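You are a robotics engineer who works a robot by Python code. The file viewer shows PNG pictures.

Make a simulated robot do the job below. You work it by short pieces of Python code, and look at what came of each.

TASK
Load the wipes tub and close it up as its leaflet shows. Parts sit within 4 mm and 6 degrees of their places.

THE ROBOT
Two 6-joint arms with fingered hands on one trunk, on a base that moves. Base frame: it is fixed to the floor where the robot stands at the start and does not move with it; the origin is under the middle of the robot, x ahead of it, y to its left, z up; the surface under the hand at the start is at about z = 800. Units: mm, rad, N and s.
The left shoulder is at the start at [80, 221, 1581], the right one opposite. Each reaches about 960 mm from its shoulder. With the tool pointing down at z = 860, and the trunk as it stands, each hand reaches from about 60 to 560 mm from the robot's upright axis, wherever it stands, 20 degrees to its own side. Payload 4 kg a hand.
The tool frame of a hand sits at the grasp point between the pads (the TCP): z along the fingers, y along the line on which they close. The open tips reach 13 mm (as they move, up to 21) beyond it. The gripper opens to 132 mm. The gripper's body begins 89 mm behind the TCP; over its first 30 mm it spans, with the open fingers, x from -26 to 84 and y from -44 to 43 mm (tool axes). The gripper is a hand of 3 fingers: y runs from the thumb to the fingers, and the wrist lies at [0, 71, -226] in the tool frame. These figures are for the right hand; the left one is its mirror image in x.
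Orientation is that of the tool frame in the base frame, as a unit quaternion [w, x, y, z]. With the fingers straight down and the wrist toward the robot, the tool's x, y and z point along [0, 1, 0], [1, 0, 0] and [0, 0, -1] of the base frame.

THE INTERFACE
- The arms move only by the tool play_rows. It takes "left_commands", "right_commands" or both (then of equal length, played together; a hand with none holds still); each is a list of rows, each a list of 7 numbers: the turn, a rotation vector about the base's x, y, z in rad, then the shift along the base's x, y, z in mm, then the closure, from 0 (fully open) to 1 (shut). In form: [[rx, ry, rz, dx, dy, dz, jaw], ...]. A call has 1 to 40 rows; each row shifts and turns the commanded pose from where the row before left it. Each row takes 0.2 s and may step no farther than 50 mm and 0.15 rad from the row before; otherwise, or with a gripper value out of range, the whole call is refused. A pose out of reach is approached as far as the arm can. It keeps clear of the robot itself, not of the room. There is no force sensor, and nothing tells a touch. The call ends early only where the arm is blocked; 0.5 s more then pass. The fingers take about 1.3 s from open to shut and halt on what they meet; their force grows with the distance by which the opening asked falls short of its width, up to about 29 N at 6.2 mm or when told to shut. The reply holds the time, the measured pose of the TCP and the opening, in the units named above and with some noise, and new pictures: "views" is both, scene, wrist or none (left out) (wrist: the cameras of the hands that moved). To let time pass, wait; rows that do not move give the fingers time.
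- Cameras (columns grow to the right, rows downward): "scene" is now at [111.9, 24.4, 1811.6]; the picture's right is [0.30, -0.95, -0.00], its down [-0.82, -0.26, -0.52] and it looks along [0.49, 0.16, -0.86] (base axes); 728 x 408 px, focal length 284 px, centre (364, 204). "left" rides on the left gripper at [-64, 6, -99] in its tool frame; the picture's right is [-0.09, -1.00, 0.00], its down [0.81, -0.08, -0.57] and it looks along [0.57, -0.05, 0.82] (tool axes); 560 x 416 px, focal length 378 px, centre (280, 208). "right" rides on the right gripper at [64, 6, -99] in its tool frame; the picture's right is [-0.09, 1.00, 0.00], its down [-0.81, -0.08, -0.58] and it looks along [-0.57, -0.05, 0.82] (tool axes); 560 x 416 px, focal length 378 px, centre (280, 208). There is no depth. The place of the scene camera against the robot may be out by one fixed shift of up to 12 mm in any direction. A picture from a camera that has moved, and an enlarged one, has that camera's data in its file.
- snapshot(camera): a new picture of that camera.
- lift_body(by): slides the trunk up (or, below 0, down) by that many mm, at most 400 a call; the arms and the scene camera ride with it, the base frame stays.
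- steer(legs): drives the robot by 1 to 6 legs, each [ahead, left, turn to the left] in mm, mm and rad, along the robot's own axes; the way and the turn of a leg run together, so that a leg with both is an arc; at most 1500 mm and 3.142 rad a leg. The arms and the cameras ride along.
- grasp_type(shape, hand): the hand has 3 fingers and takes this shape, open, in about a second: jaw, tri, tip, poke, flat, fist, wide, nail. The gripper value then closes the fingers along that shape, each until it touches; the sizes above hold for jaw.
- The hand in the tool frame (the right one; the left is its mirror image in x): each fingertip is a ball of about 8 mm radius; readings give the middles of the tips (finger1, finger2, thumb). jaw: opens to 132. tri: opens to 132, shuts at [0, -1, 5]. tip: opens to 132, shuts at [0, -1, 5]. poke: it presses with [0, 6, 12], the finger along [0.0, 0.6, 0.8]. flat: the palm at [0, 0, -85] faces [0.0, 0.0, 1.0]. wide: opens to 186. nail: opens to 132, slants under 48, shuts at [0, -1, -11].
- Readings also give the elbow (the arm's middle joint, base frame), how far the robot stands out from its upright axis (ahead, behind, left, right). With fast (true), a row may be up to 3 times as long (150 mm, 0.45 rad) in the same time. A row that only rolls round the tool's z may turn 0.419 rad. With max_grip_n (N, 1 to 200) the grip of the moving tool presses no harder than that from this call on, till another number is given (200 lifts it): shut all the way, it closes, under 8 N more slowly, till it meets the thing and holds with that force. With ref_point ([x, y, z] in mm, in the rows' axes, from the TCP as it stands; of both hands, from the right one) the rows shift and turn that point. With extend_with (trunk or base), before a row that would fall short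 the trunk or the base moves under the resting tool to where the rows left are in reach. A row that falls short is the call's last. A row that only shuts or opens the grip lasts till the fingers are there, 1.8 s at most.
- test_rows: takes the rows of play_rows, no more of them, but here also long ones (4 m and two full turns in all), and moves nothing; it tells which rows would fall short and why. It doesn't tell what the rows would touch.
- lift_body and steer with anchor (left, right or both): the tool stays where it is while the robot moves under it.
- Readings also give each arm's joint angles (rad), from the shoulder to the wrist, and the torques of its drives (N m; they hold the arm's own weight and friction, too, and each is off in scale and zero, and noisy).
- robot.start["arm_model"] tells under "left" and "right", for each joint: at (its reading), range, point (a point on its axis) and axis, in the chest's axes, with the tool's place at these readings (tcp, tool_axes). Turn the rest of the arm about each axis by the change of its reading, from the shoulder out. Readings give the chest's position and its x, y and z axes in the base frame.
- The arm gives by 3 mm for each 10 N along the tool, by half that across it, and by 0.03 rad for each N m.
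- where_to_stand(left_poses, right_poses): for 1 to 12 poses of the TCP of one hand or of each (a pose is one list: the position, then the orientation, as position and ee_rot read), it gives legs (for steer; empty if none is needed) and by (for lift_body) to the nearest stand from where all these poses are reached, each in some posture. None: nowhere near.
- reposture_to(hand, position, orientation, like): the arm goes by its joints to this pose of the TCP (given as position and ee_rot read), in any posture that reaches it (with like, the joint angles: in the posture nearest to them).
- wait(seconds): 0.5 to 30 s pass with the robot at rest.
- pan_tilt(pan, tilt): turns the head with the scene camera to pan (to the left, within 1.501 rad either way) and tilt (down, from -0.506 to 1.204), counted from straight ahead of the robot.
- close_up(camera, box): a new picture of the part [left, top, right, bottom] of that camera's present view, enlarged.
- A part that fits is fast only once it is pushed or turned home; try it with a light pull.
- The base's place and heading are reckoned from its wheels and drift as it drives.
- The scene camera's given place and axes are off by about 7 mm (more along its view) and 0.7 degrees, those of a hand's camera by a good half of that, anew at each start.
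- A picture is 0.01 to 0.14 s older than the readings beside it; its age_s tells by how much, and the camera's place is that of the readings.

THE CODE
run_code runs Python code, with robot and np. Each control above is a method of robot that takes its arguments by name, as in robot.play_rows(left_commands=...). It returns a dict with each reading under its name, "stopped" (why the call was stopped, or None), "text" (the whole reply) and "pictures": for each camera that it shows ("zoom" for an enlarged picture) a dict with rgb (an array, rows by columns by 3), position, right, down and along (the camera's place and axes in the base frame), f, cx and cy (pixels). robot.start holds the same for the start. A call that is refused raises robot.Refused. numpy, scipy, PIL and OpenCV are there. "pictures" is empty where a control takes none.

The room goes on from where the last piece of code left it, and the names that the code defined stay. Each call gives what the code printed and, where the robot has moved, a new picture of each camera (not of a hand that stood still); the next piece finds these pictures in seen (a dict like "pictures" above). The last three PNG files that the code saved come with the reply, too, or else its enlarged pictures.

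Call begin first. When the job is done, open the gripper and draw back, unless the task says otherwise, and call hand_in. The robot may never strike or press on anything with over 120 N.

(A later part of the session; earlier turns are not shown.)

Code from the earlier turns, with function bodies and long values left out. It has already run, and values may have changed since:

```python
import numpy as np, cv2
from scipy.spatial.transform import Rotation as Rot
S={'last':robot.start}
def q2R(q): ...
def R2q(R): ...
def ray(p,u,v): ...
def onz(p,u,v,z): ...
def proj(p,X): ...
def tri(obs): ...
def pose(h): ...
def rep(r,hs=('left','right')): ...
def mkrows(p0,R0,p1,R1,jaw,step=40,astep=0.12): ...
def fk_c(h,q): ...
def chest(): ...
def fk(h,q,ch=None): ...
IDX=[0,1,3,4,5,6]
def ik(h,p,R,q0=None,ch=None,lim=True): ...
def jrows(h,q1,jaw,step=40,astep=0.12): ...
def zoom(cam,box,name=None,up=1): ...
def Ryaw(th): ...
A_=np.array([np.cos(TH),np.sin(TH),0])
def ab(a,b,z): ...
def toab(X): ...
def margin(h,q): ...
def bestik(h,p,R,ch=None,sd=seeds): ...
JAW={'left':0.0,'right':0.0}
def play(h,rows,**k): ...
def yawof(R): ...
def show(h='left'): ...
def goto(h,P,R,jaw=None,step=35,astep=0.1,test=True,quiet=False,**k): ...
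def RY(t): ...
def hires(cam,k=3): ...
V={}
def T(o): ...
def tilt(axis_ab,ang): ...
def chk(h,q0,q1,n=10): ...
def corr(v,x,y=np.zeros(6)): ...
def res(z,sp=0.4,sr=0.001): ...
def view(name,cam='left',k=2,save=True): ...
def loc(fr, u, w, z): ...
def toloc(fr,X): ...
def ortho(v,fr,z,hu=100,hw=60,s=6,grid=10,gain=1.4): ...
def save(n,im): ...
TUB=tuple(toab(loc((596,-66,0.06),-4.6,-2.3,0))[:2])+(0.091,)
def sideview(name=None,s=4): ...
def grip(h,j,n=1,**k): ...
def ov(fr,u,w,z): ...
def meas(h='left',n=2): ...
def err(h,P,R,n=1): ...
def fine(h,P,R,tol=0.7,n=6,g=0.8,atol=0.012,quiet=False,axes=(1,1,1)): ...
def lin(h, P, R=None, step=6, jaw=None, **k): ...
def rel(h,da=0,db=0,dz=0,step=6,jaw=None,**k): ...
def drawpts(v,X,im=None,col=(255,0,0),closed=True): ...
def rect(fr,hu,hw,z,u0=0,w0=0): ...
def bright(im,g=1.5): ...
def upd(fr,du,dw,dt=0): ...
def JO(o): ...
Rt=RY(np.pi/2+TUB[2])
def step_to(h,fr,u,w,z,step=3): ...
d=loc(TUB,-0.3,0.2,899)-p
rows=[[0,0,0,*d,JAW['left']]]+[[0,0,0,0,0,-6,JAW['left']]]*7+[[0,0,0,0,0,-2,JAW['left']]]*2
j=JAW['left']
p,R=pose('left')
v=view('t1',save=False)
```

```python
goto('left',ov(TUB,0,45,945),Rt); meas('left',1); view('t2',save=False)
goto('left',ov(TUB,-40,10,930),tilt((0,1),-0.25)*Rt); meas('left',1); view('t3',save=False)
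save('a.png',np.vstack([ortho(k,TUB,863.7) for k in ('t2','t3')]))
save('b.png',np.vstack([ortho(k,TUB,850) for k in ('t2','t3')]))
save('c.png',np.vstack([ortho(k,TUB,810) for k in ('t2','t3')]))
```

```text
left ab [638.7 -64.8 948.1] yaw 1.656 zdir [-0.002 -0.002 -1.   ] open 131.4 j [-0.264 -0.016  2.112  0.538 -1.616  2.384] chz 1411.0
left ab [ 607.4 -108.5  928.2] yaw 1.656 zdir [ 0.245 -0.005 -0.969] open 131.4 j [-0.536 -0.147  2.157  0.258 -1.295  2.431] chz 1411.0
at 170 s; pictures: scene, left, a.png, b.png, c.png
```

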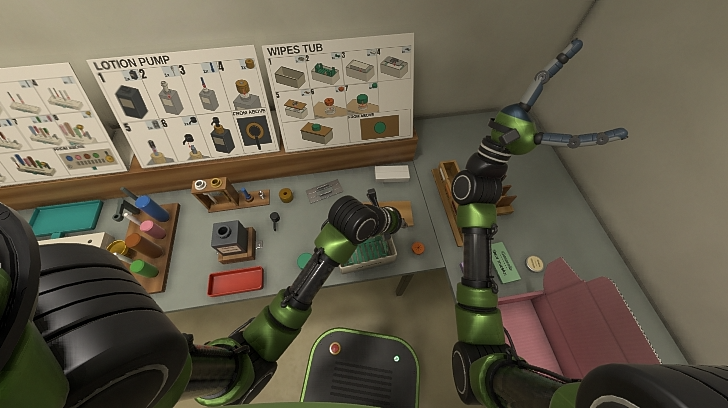

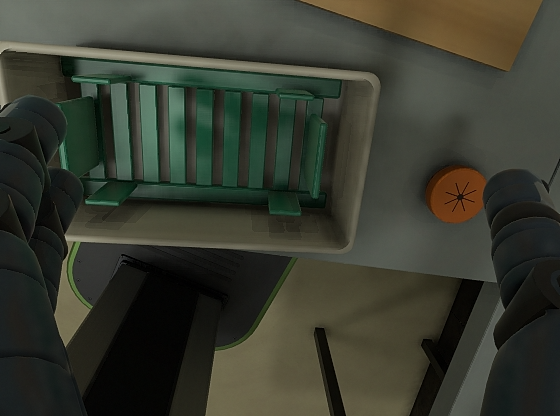

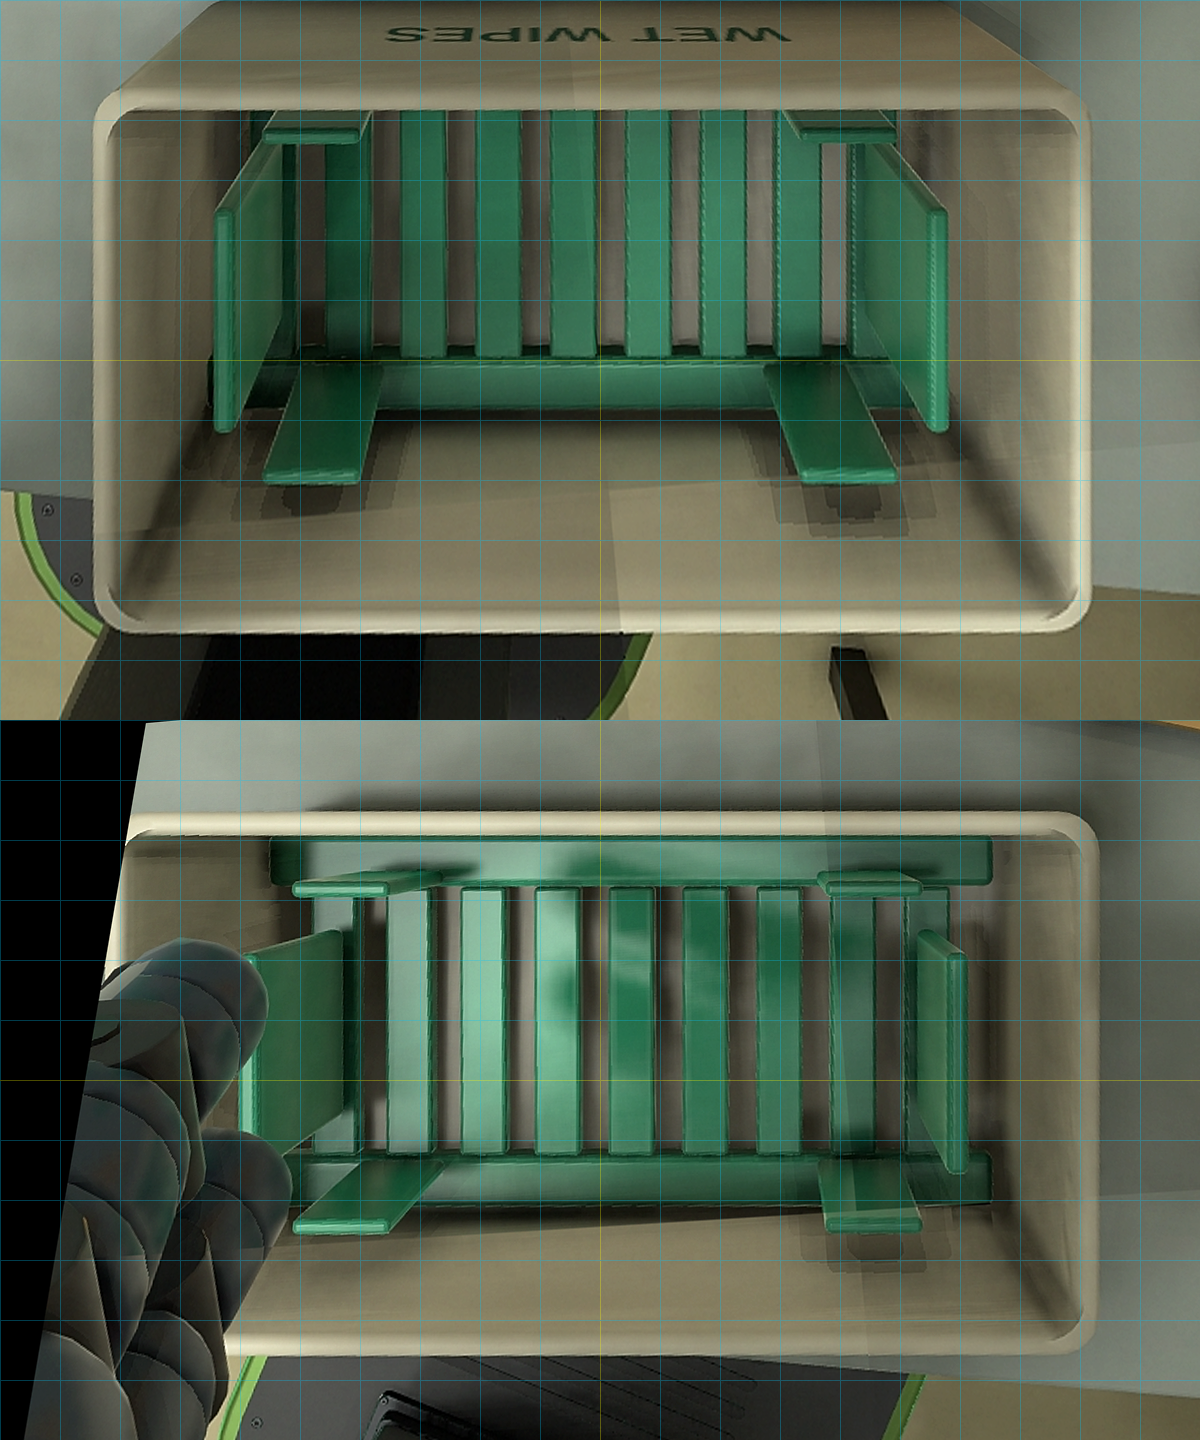

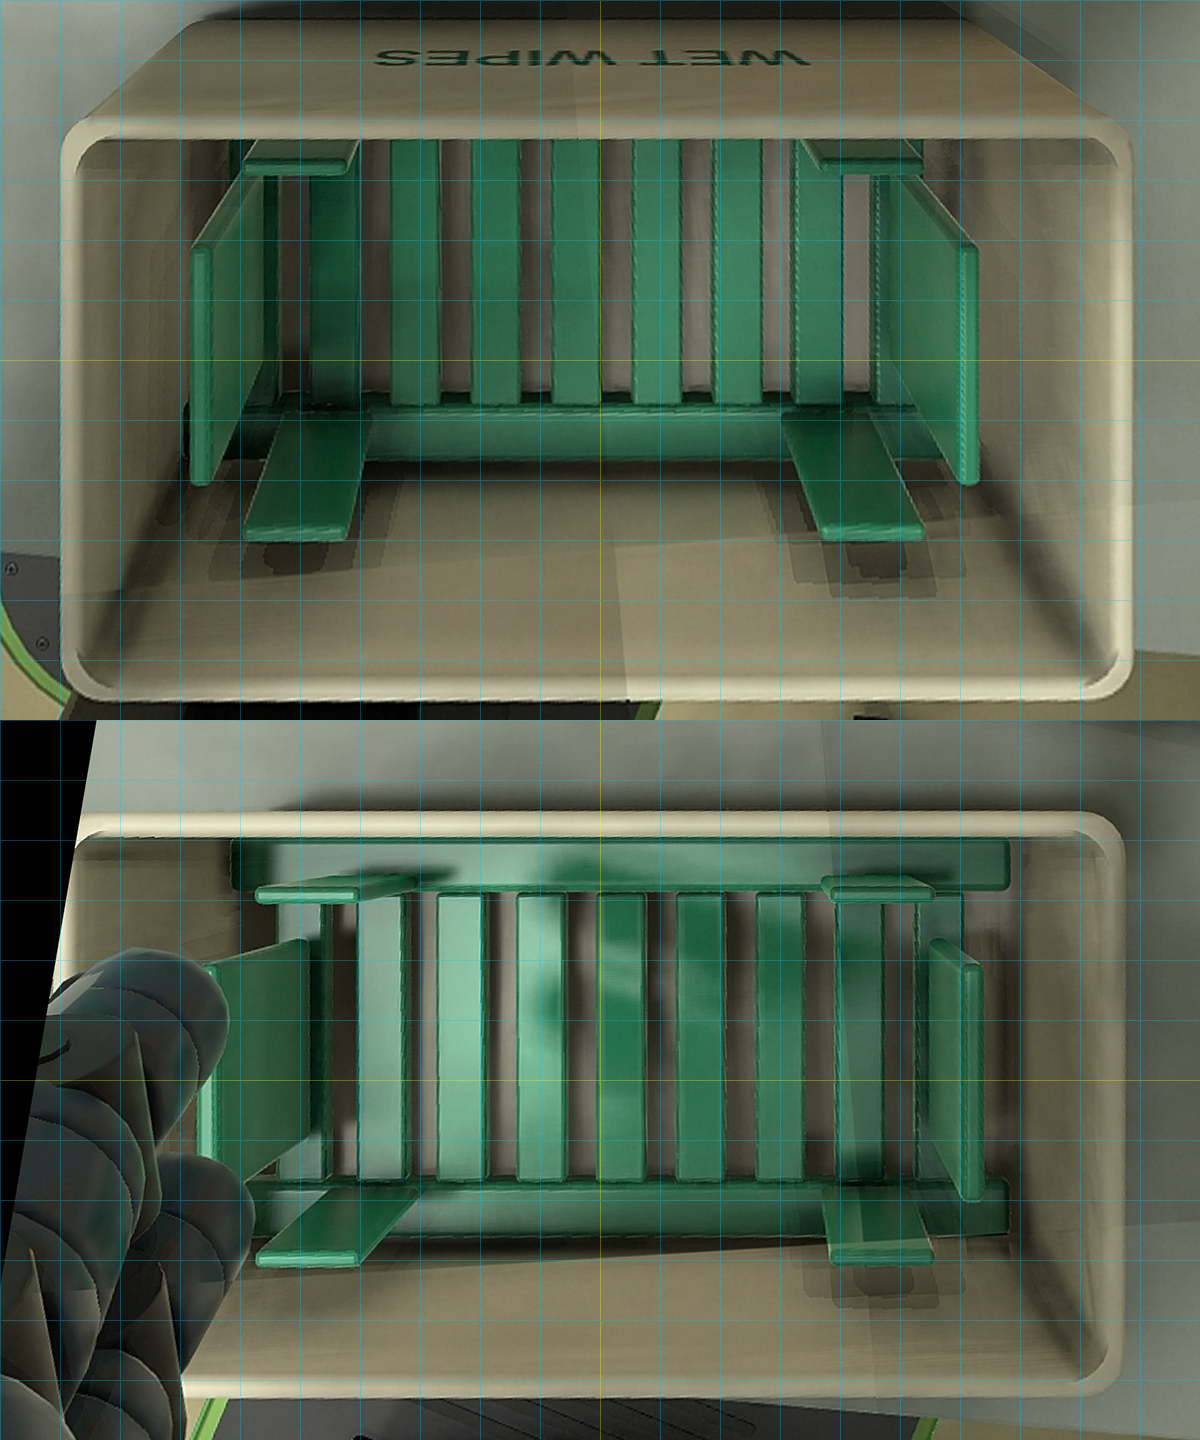

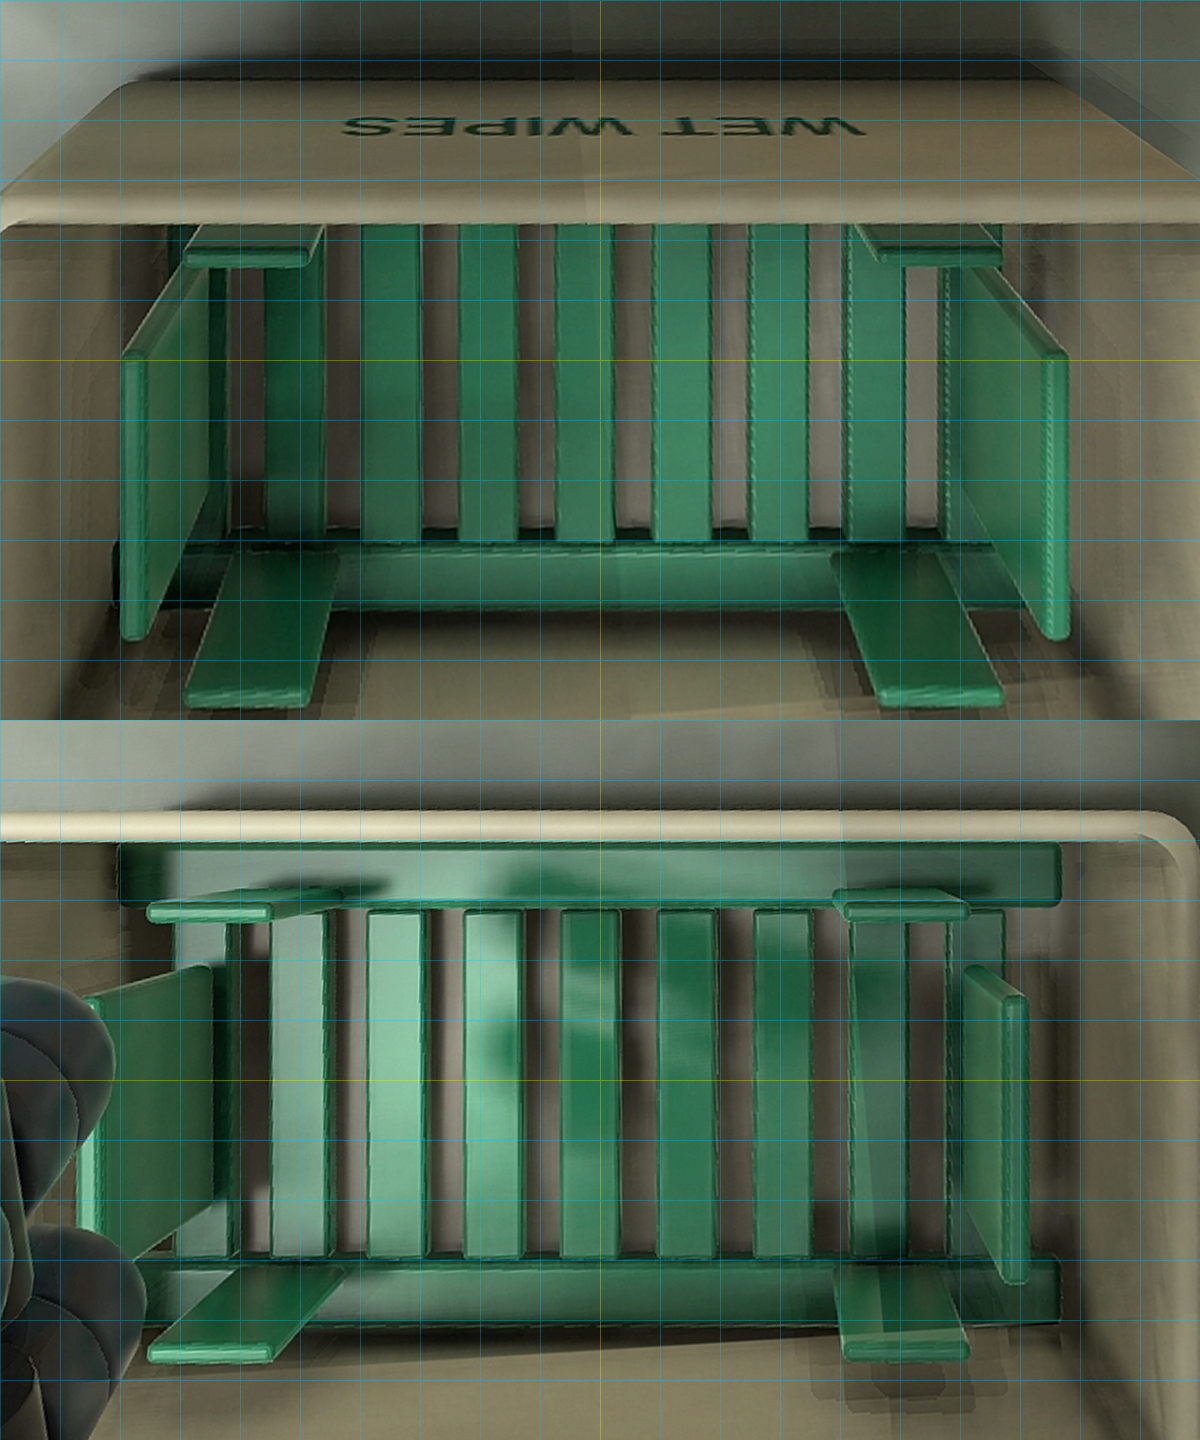

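```python
RIN=upd(TUB,1.5,-0.5)
c0=T(dict(v3=(762,645),v6=(890,447),v4=(678,724)));print(c0)
a0=c0[0][0]
def ona(p,u,v,a):
    o,d=ray(p,u,v); return toab(o+d*(a-o@A_)/(d@A_))
print(ona(V['v2'],995,686,a0),ona(V['v2'],872,830,a0))
WIP=(869.5,-211.4,-0.115)
c,C=chest()
for dz in (0,-40,-80):
    for P,t in ((ov(WIP,0,0,824),WIP[2]),(ov(WIP,0,0,930),WIP[2]),(ov(TUB,0,0,930),TUB[2]),(ov(TUB,0,0,860),TUB[2])):
        q,e=ik('left',ab(*P),RY(np.pi/2+t),ch=(c+[0,0,dz],C));print(dz,np.round(P),q[IDX],round(e,1))
zoom('scene',[350,135,440,195],'a.png',1.5)
save('b.png',np.vstack([ortho(k,WIP,824) for k in ('v3','v6')]))
```

```text
(array([ 926.1, -305.2,  798.1]), [[0.2, 0.5], [-1.6, -2.0], [-0.5, 2.0]])
[926.1    16.276 918.667] [926.1   -73.508 918.725]
0 [ 870. -211.  824.] [-0.25   0.949  0.212  0.781 -0.965  1.613] 11.0
0 [ 870. -211.  930.] [-0.249  0.797  0.82   0.644 -1.333  1.945] 0.0
0 [594. -71. 930.] [-0.35  -0.11   2.149  0.494 -1.529  2.427] 0.0
0 [594. -71. 860.] [-0.35  -0.159  1.985  0.508 -1.342  2.324] 0.0
-40 [ 870. -211.  824.] [-0.249  0.879  0.467  0.704 -1.121  1.766] 0.0
-40 [ 870. -211.  930.] [-0.248  0.796  0.938  0.63  -1.427  2.016] 0.0
-40 [594. -71. 930.] [-0.35  -0.063  2.228  0.495 -1.64   2.487] 0.0
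-40 [594. -71. 860.] [-0.35  -0.136  2.083  0.498 -1.448  2.383] 0.0
-80 [ 870. -211.  824.] [-0.249  0.811  0.718  0.659 -1.263  1.889] 0.0
-80 [ 870. -211.  930.] [-0.248  0.812  1.025  0.624 -1.511  2.076] 0.0
-80 [594. -71. 930.] [-0.35  -0.     2.297  0.503 -1.755  2.55 ] 0.0
-80 [594. -71. 860.] [-0.35  -0.1    2.17   0.494 -1.556  2.442] 0.0
at 170 s; pictures: a.png, b.png
```

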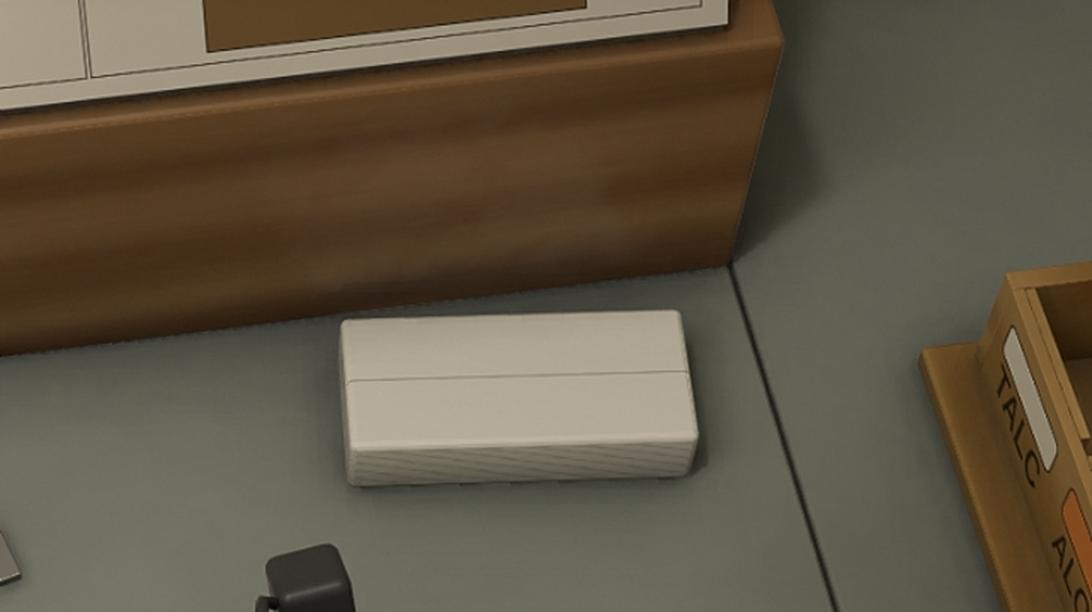

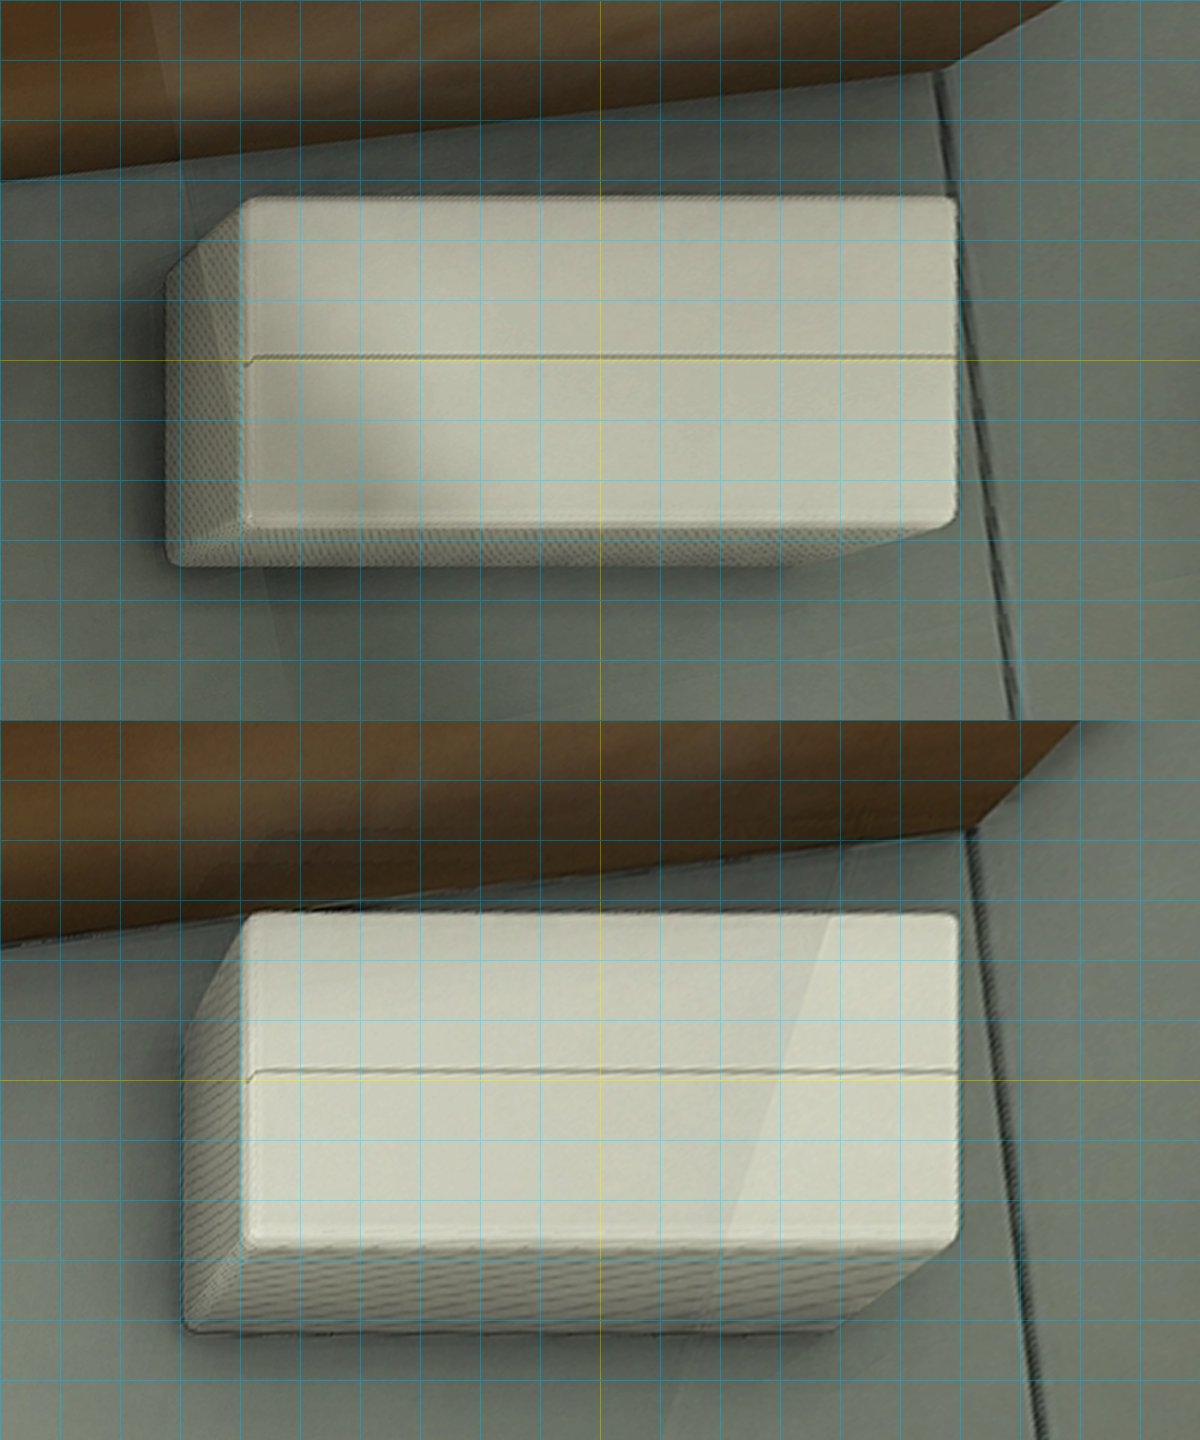

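```python
WIP=upd(WIP,0,0.5)
def RYt(t,ph): return RY(np.pi/2+t)*Rot.from_rotvec([0,-ph,0])
Rw=RYt(WIP[2],0.42)
goto('left',(760,-180,940),Rw,step=25)
goto('left',ov(WIP,0,-15,890),Rw,step=15); meas('left',1)
v=view('w1',save=False); im=bright(v['rgb'],1.2); drawpts(v,rect(WIP,59.7,27,824.5),im); save('a.png',im)
save('b.png',ortho('w1',WIP,824.5,gain=1.1))
zoom('scene',[330,120,450,210],'c.png',1.5)
```

```text
left ab [ 758.9 -183.5  941.9] yaw 1.459 zdir [ 0.401 -0.041 -0.915] open 131.4 j [-0.419  0.215  1.749  0.372 -1.26   2.044] chz 1411.0
left ab [ 855.  -207.6  888.9] yaw 1.460 zdir [ 0.409 -0.041 -0.912] open 131.4 j [-0.337  0.433  1.272  0.469 -1.052  1.847] chz 1411.8
at 175 s; pictures: scene, left, a.png, b.png, c.png
```

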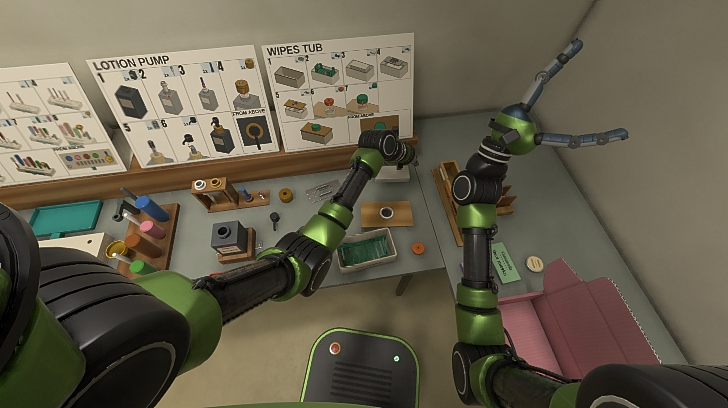

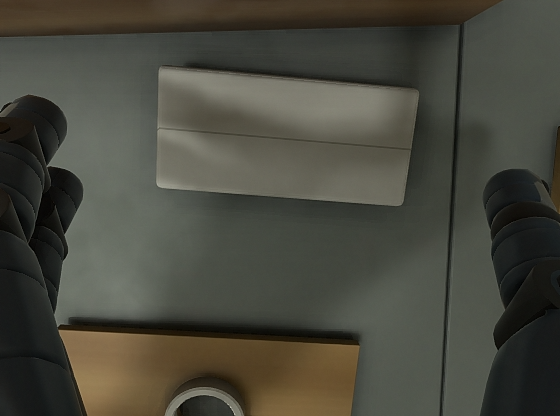

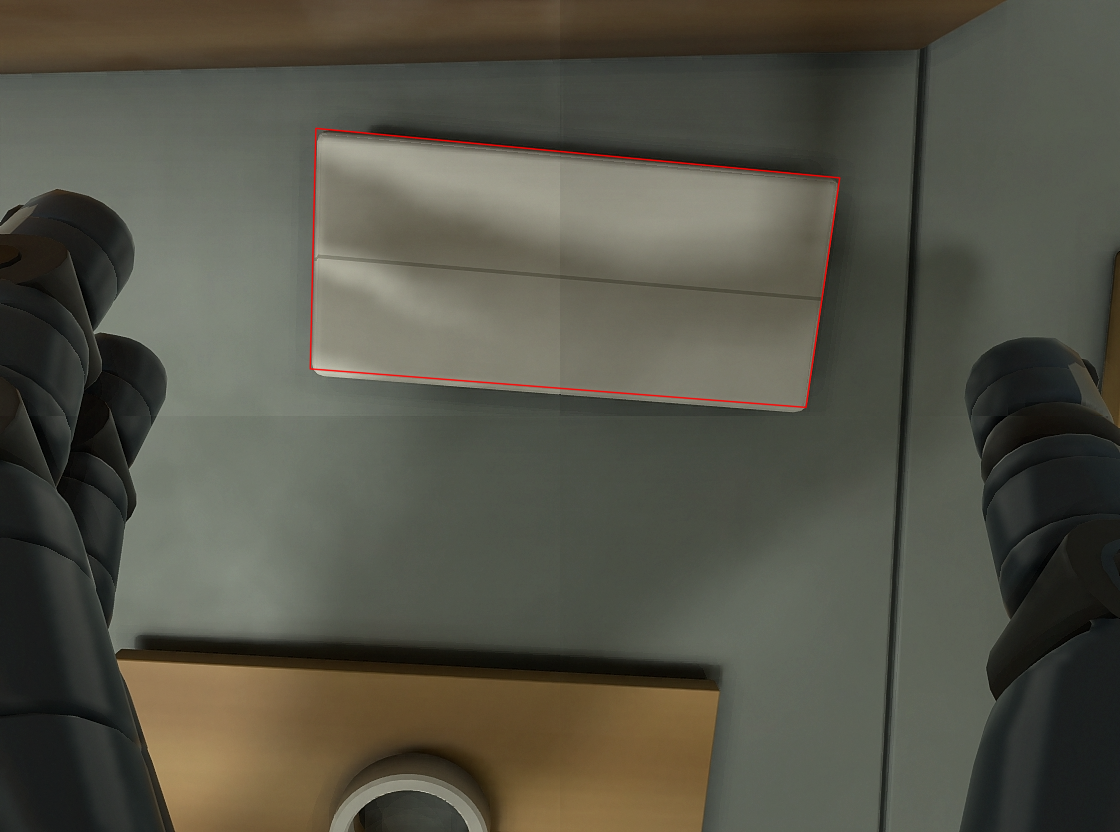

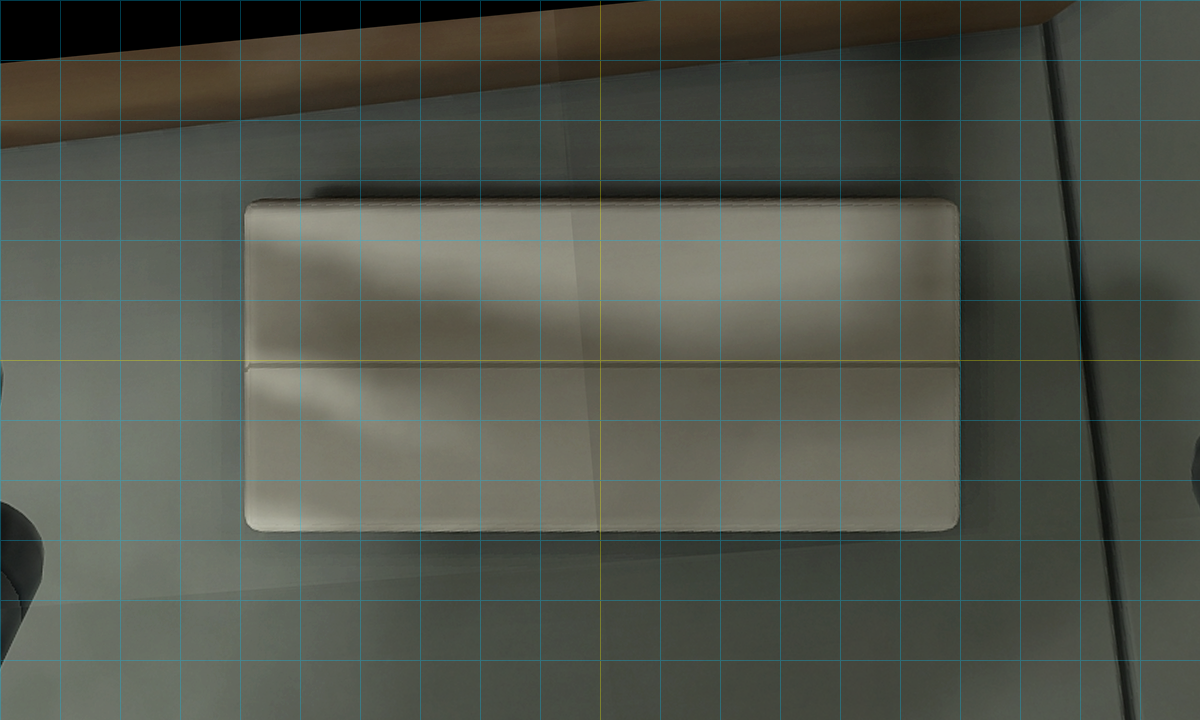

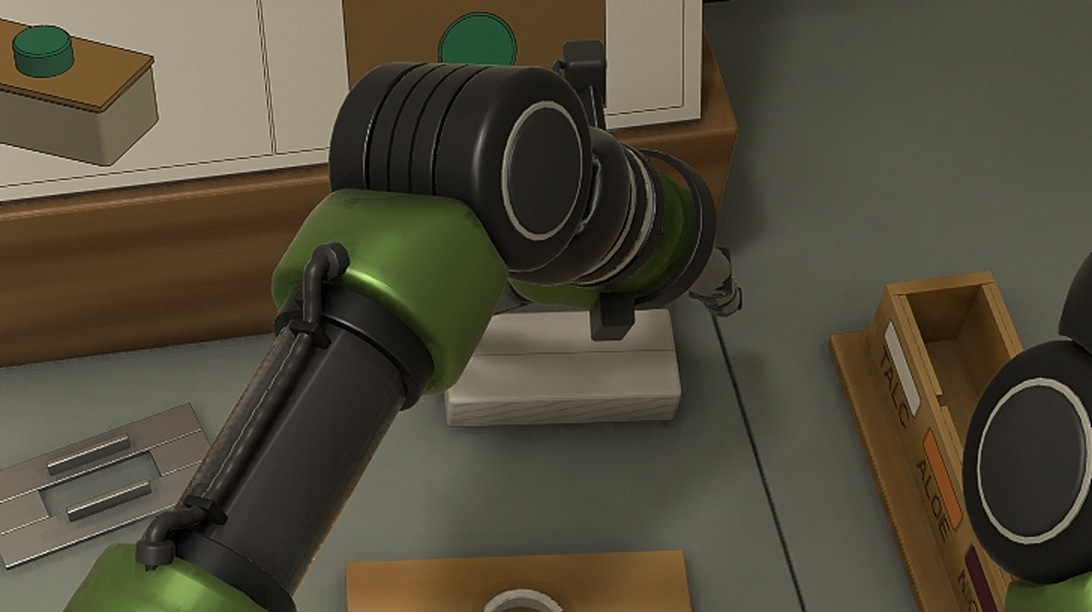

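```python
WIP=upd(WIP,-0.3,-0.8)
lin('left',ov(WIP,0.5,-3,848),step=8); fine('left',ov(WIP,0.5,-3,848),Rw,tol=1.2,n=2)
lin('left',ov(WIP,0.5,-3,820.5),step=5); fine('left',ov(WIP,0.5,-3,820.5),Rw,tol=1.3,n=2)
grip('left',1.0,1,max_grip_n=15); meas('left',1); show(); print(S['last']['left_fingertips'])
v=view('w2',save=False); im=bright(v['rgb'],1.2); drawpts(v,rect(WIP,59.5,27.5,824.5),im); save('a.png',im)
```

```text
fine 2 err ab [ 0.3  1.  -0.5] rot [-5.  4. -4.] open 131.4
fine 0 err ab [ 0.7 -0.6 -0.6] rot [-5.  4. -4.] open 131.4
left ab [ 866.7 -208.6  820. ] yaw 1.460 zdir [ 0.409 -0.041 -0.912] open 120.3 j [-0.326  0.483  0.993  0.555 -0.855  1.698] chz 1411.8
[[-12.4, 62.7, 5.3], [12.3, 63.5, 6.0], [0.7, -71.2, 5.3]]
at 183 s; pictures: scene, left, a.png
```

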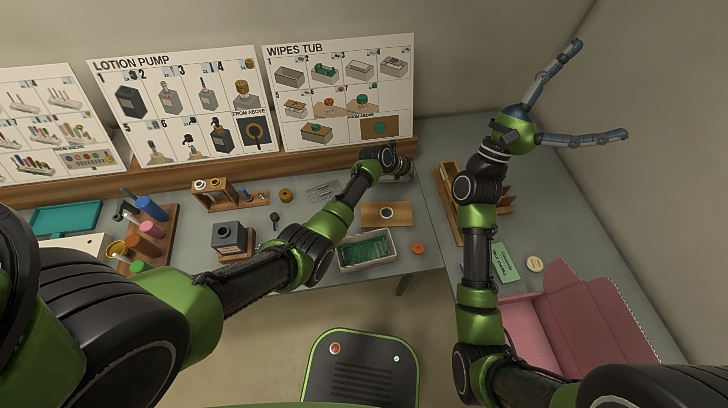

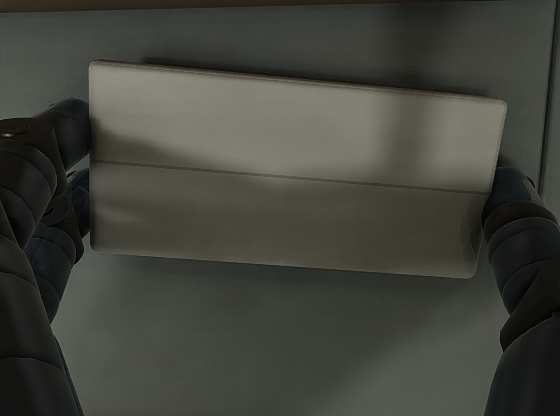

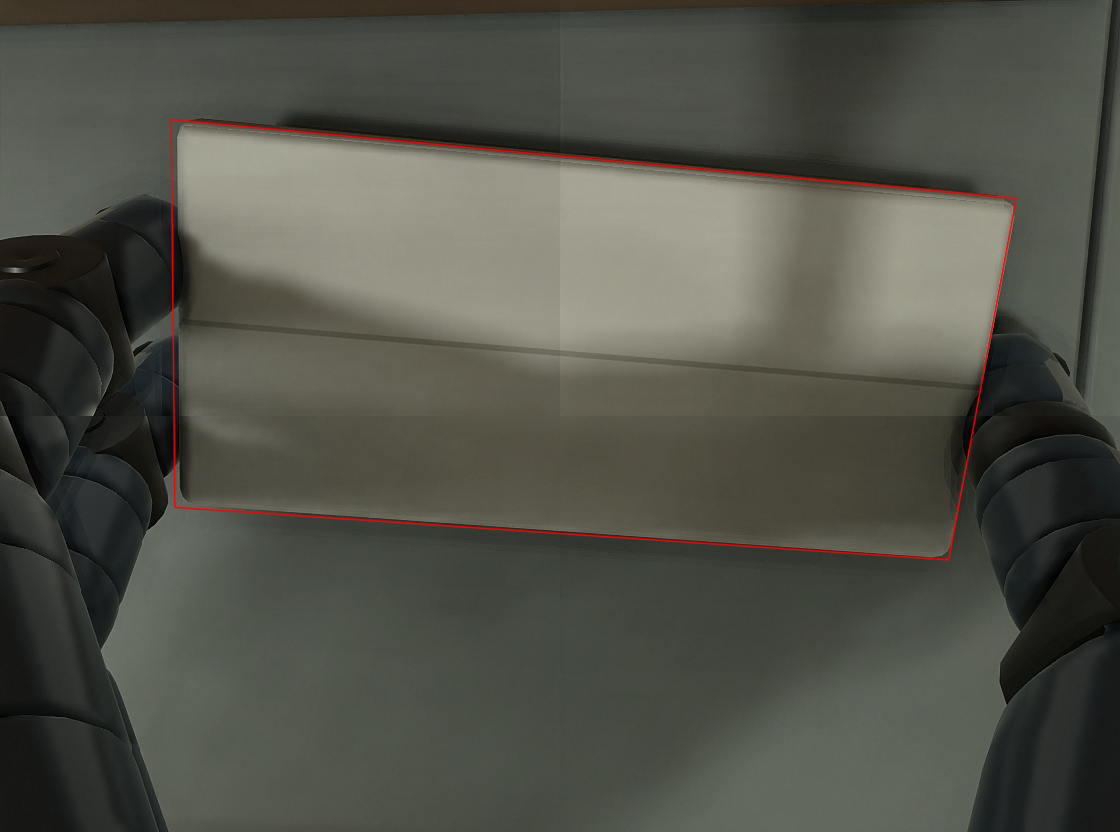

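```python
rel('left',da=-5,dz=15,step=4); rel('left',da=-15,dz=40,step=8); meas('left',1); show(); print(S['last']['left_fingertips'])
v=view('w3',save=False); save('a.png',bright(v['rgb'],1.2))
```

```text
left ab [ 846.7 -209.6  875.3] yaw 1.460 zdir [ 0.409 -0.041 -0.912] open 120.2 j [-0.347  0.414  1.271  0.468 -1.026  1.845] chz 1411.8
[[-12.4, 62.7, 5.3], [12.3, 63.5, 6.0], [0.7, -71.2, 5.3]]
at 188 s; pictures: scene, left, a.png
```

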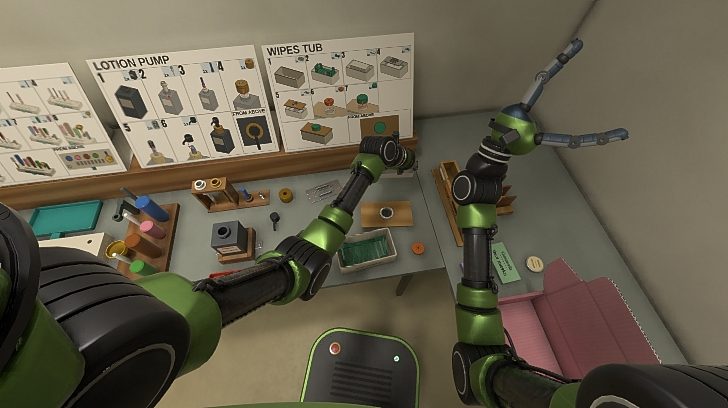

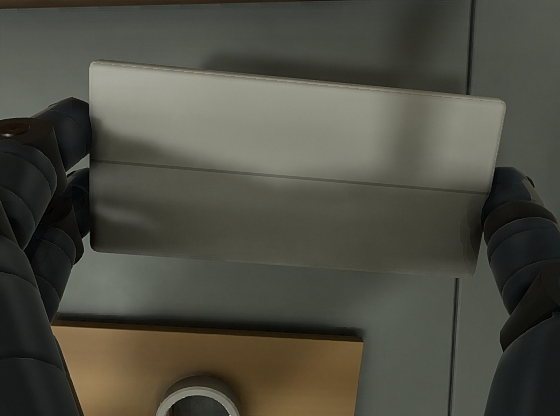

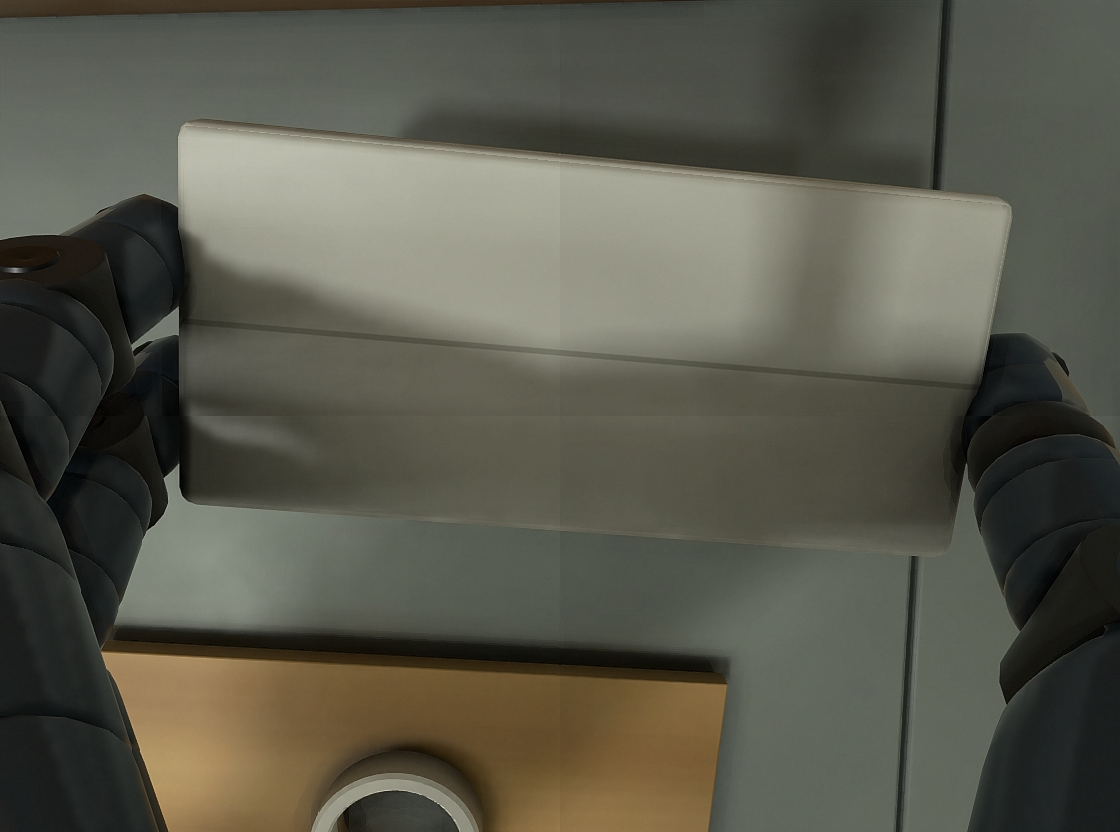

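```python
W2=(738,35,0.09); Rw2=RYt(W2[2],0.42)
goto('left',ov(W2,3,-3,870),Rw2,step=20,astep=0.04)
lin('left',ov(W2,3,-3,828),step=7); fine('left',ov(W2,3,-3,826),Rw2,tol=1.5,n=1)
lin('left',ov(W2,3,-3,819.5),step=2); meas('left',1); show()
grip('left',0,1); meas('left',1)
rel('left',dz=45,step=8)
Ru=RY(np.pi/2+W2[2])
goto('left',ov(W2,0,10,880),Ru,astep=0.08); meas('left',1)
v=view('w4',save=False); save('a.png',bright(v['rgb'],1.2))
save('b.png',ortho('w4',W2,824.5,gain=1.1))
```

```text
left ab [732.9  40.9 871.3] yaw 1.657 zdir [ 0.406  0.025 -0.913] open 120.2 j [ 0.016 -0.19   1.99   0.555 -1.204  1.751] chz 1412.1
fine 1 err ab [-1.2 -0.  -0.1] rot [11. -0.  4.] open 120.2
left ab [733.3  35.8 820.3] yaw 1.657 zdir [ 0.409  0.034 -0.912] open 120.5 j [-0.005 -0.19   1.843  0.569 -1.073  1.684] chz 1412.1
left ab [749.8  35.7 878.8] yaw 1.656 zdir [ 0.     0.004 -1.   ] open 131.9 j [ 0.089  0.098  1.772  0.658 -1.613  1.988] chz 1411.8
at 202 s; pictures: scene, left, a.png, b.png
```

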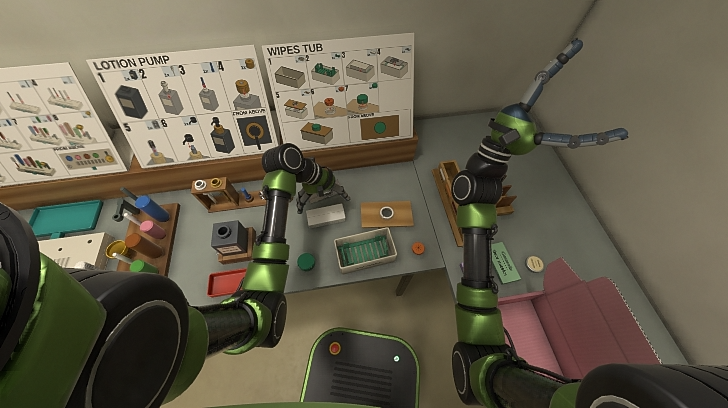

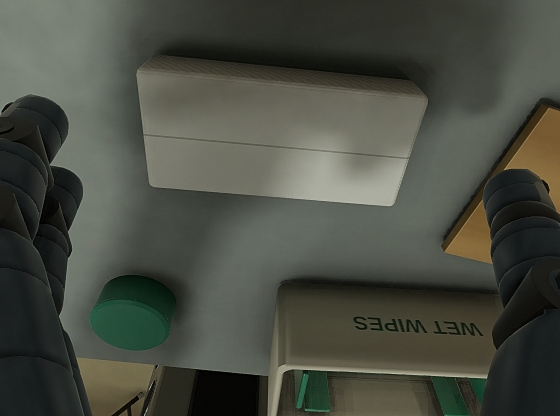

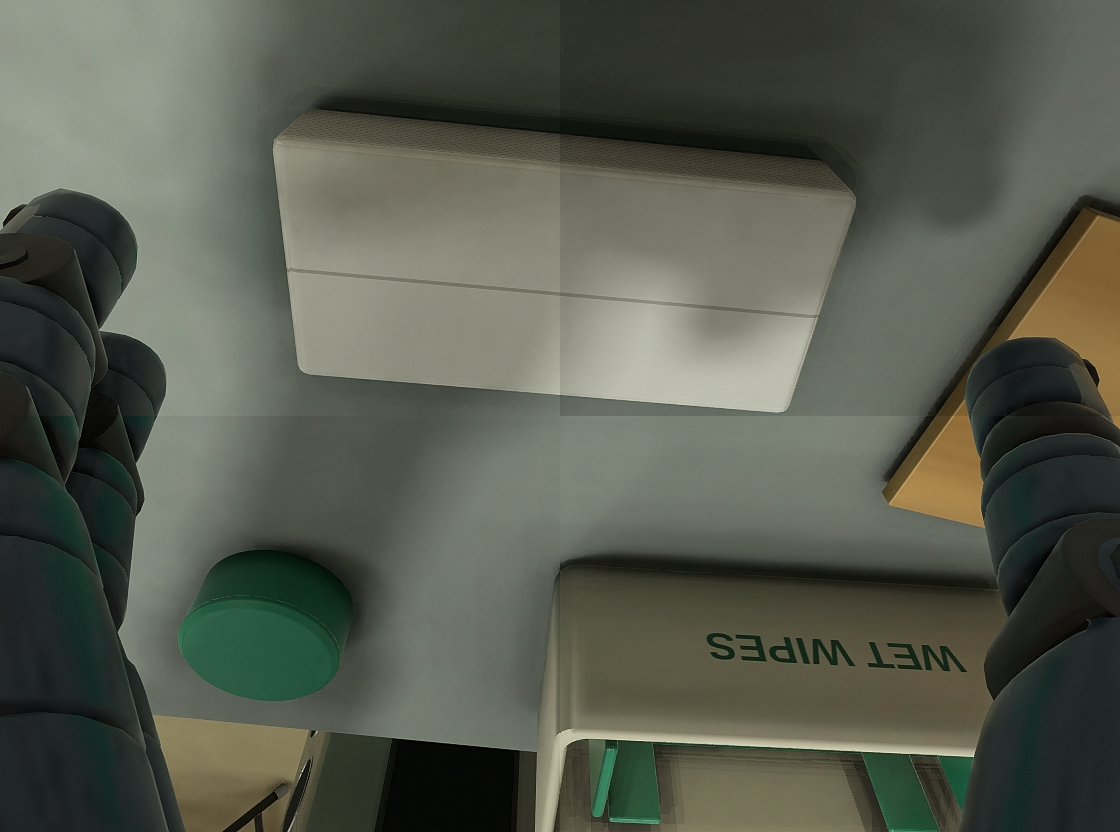

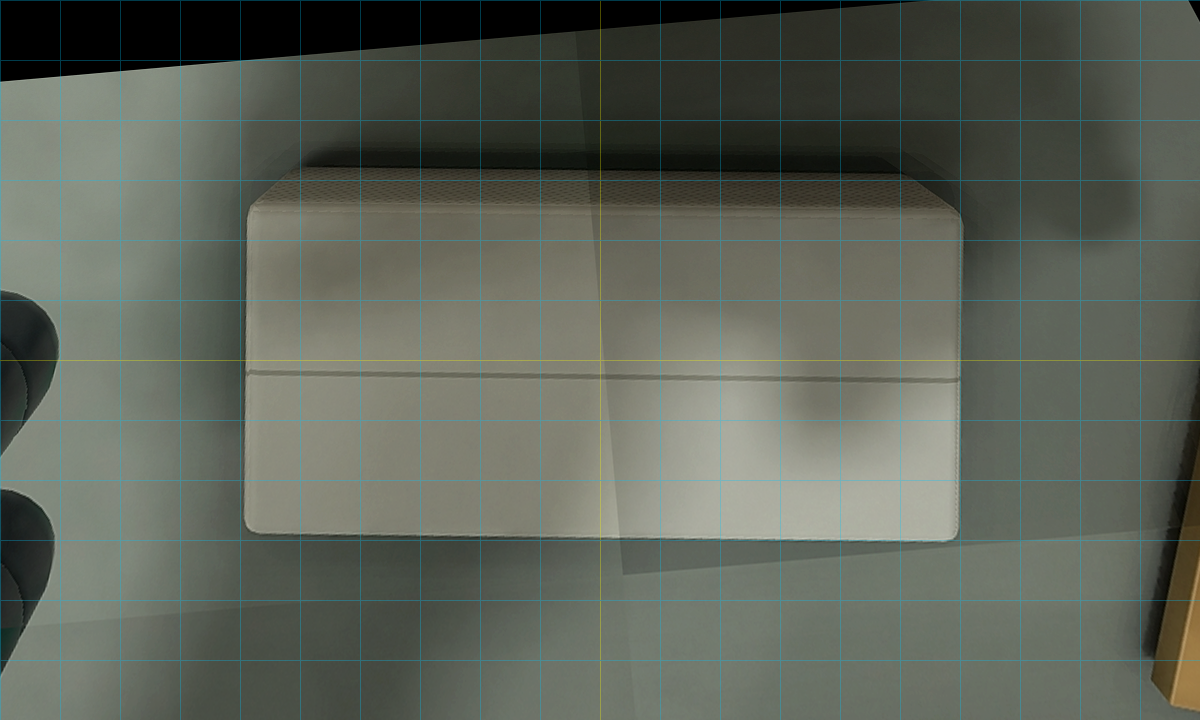

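```python
W2=upd(W2,-0.5,-2.6,-0.0115); Ru=RY(np.pi/2+W2[2])
goto('left',ov(W2,0.5,0,848),Ru,step=8); fine('left',ov(W2,0.5,0,846),Ru,tol=1.2,n=2)
lin('left',ov(W2,0.5,0,825),step=4); fine('left',ov(W2,0.5,0,825),Ru,tol=1.0,n=3)
grip('left',1.0,1,max_grip_n=16); meas('left',1); show(); print(S['last']['left_fingertips'])
gz=pose('left')[0][2]
v=view('w5',save=False); save('a.png',bright(v['rgb'],1.2))
rel('left',dz=15,step=4); meas('left',1); show()
v=view('w6',save=False); save('b.png',bright(v['rgb'],1.2))
```

```text
left ab [735.8  34.8 849. ] yaw 1.656 zdir [ 0.     0.004 -1.   ] open 131.9 j [ 0.08   0.049  1.738  0.654 -1.543  1.944] chz 1411.8
fine 2 err ab [-1.2  1.2  1.7] rot [-4.  0. -7.] open 131.9
fine 3 err ab [ 0.8  0.6 -0.4] rot [-4.  0. -7.] open 131.9
left ab [734.6  34.  825.6] yaw 1.656 zdir [ 0.     0.004 -1.   ] open 119.5 j [ 0.079  0.042  1.679  0.658 -1.491  1.904] chz 1411.8
[[-11.8, 66.4, 6.2], [11.8, 66.1, 6.1], [-0.2, -66.1, 4.9]]
left ab [734.1  34.9 841.5] yaw 1.656 zdir [ 0.     0.004 -1.   ] open 119.5 j [ 0.079  0.044  1.724  0.654 -1.525  1.932] chz 1411.8
at 215 s; pictures: scene, left, a.png, b.png
```

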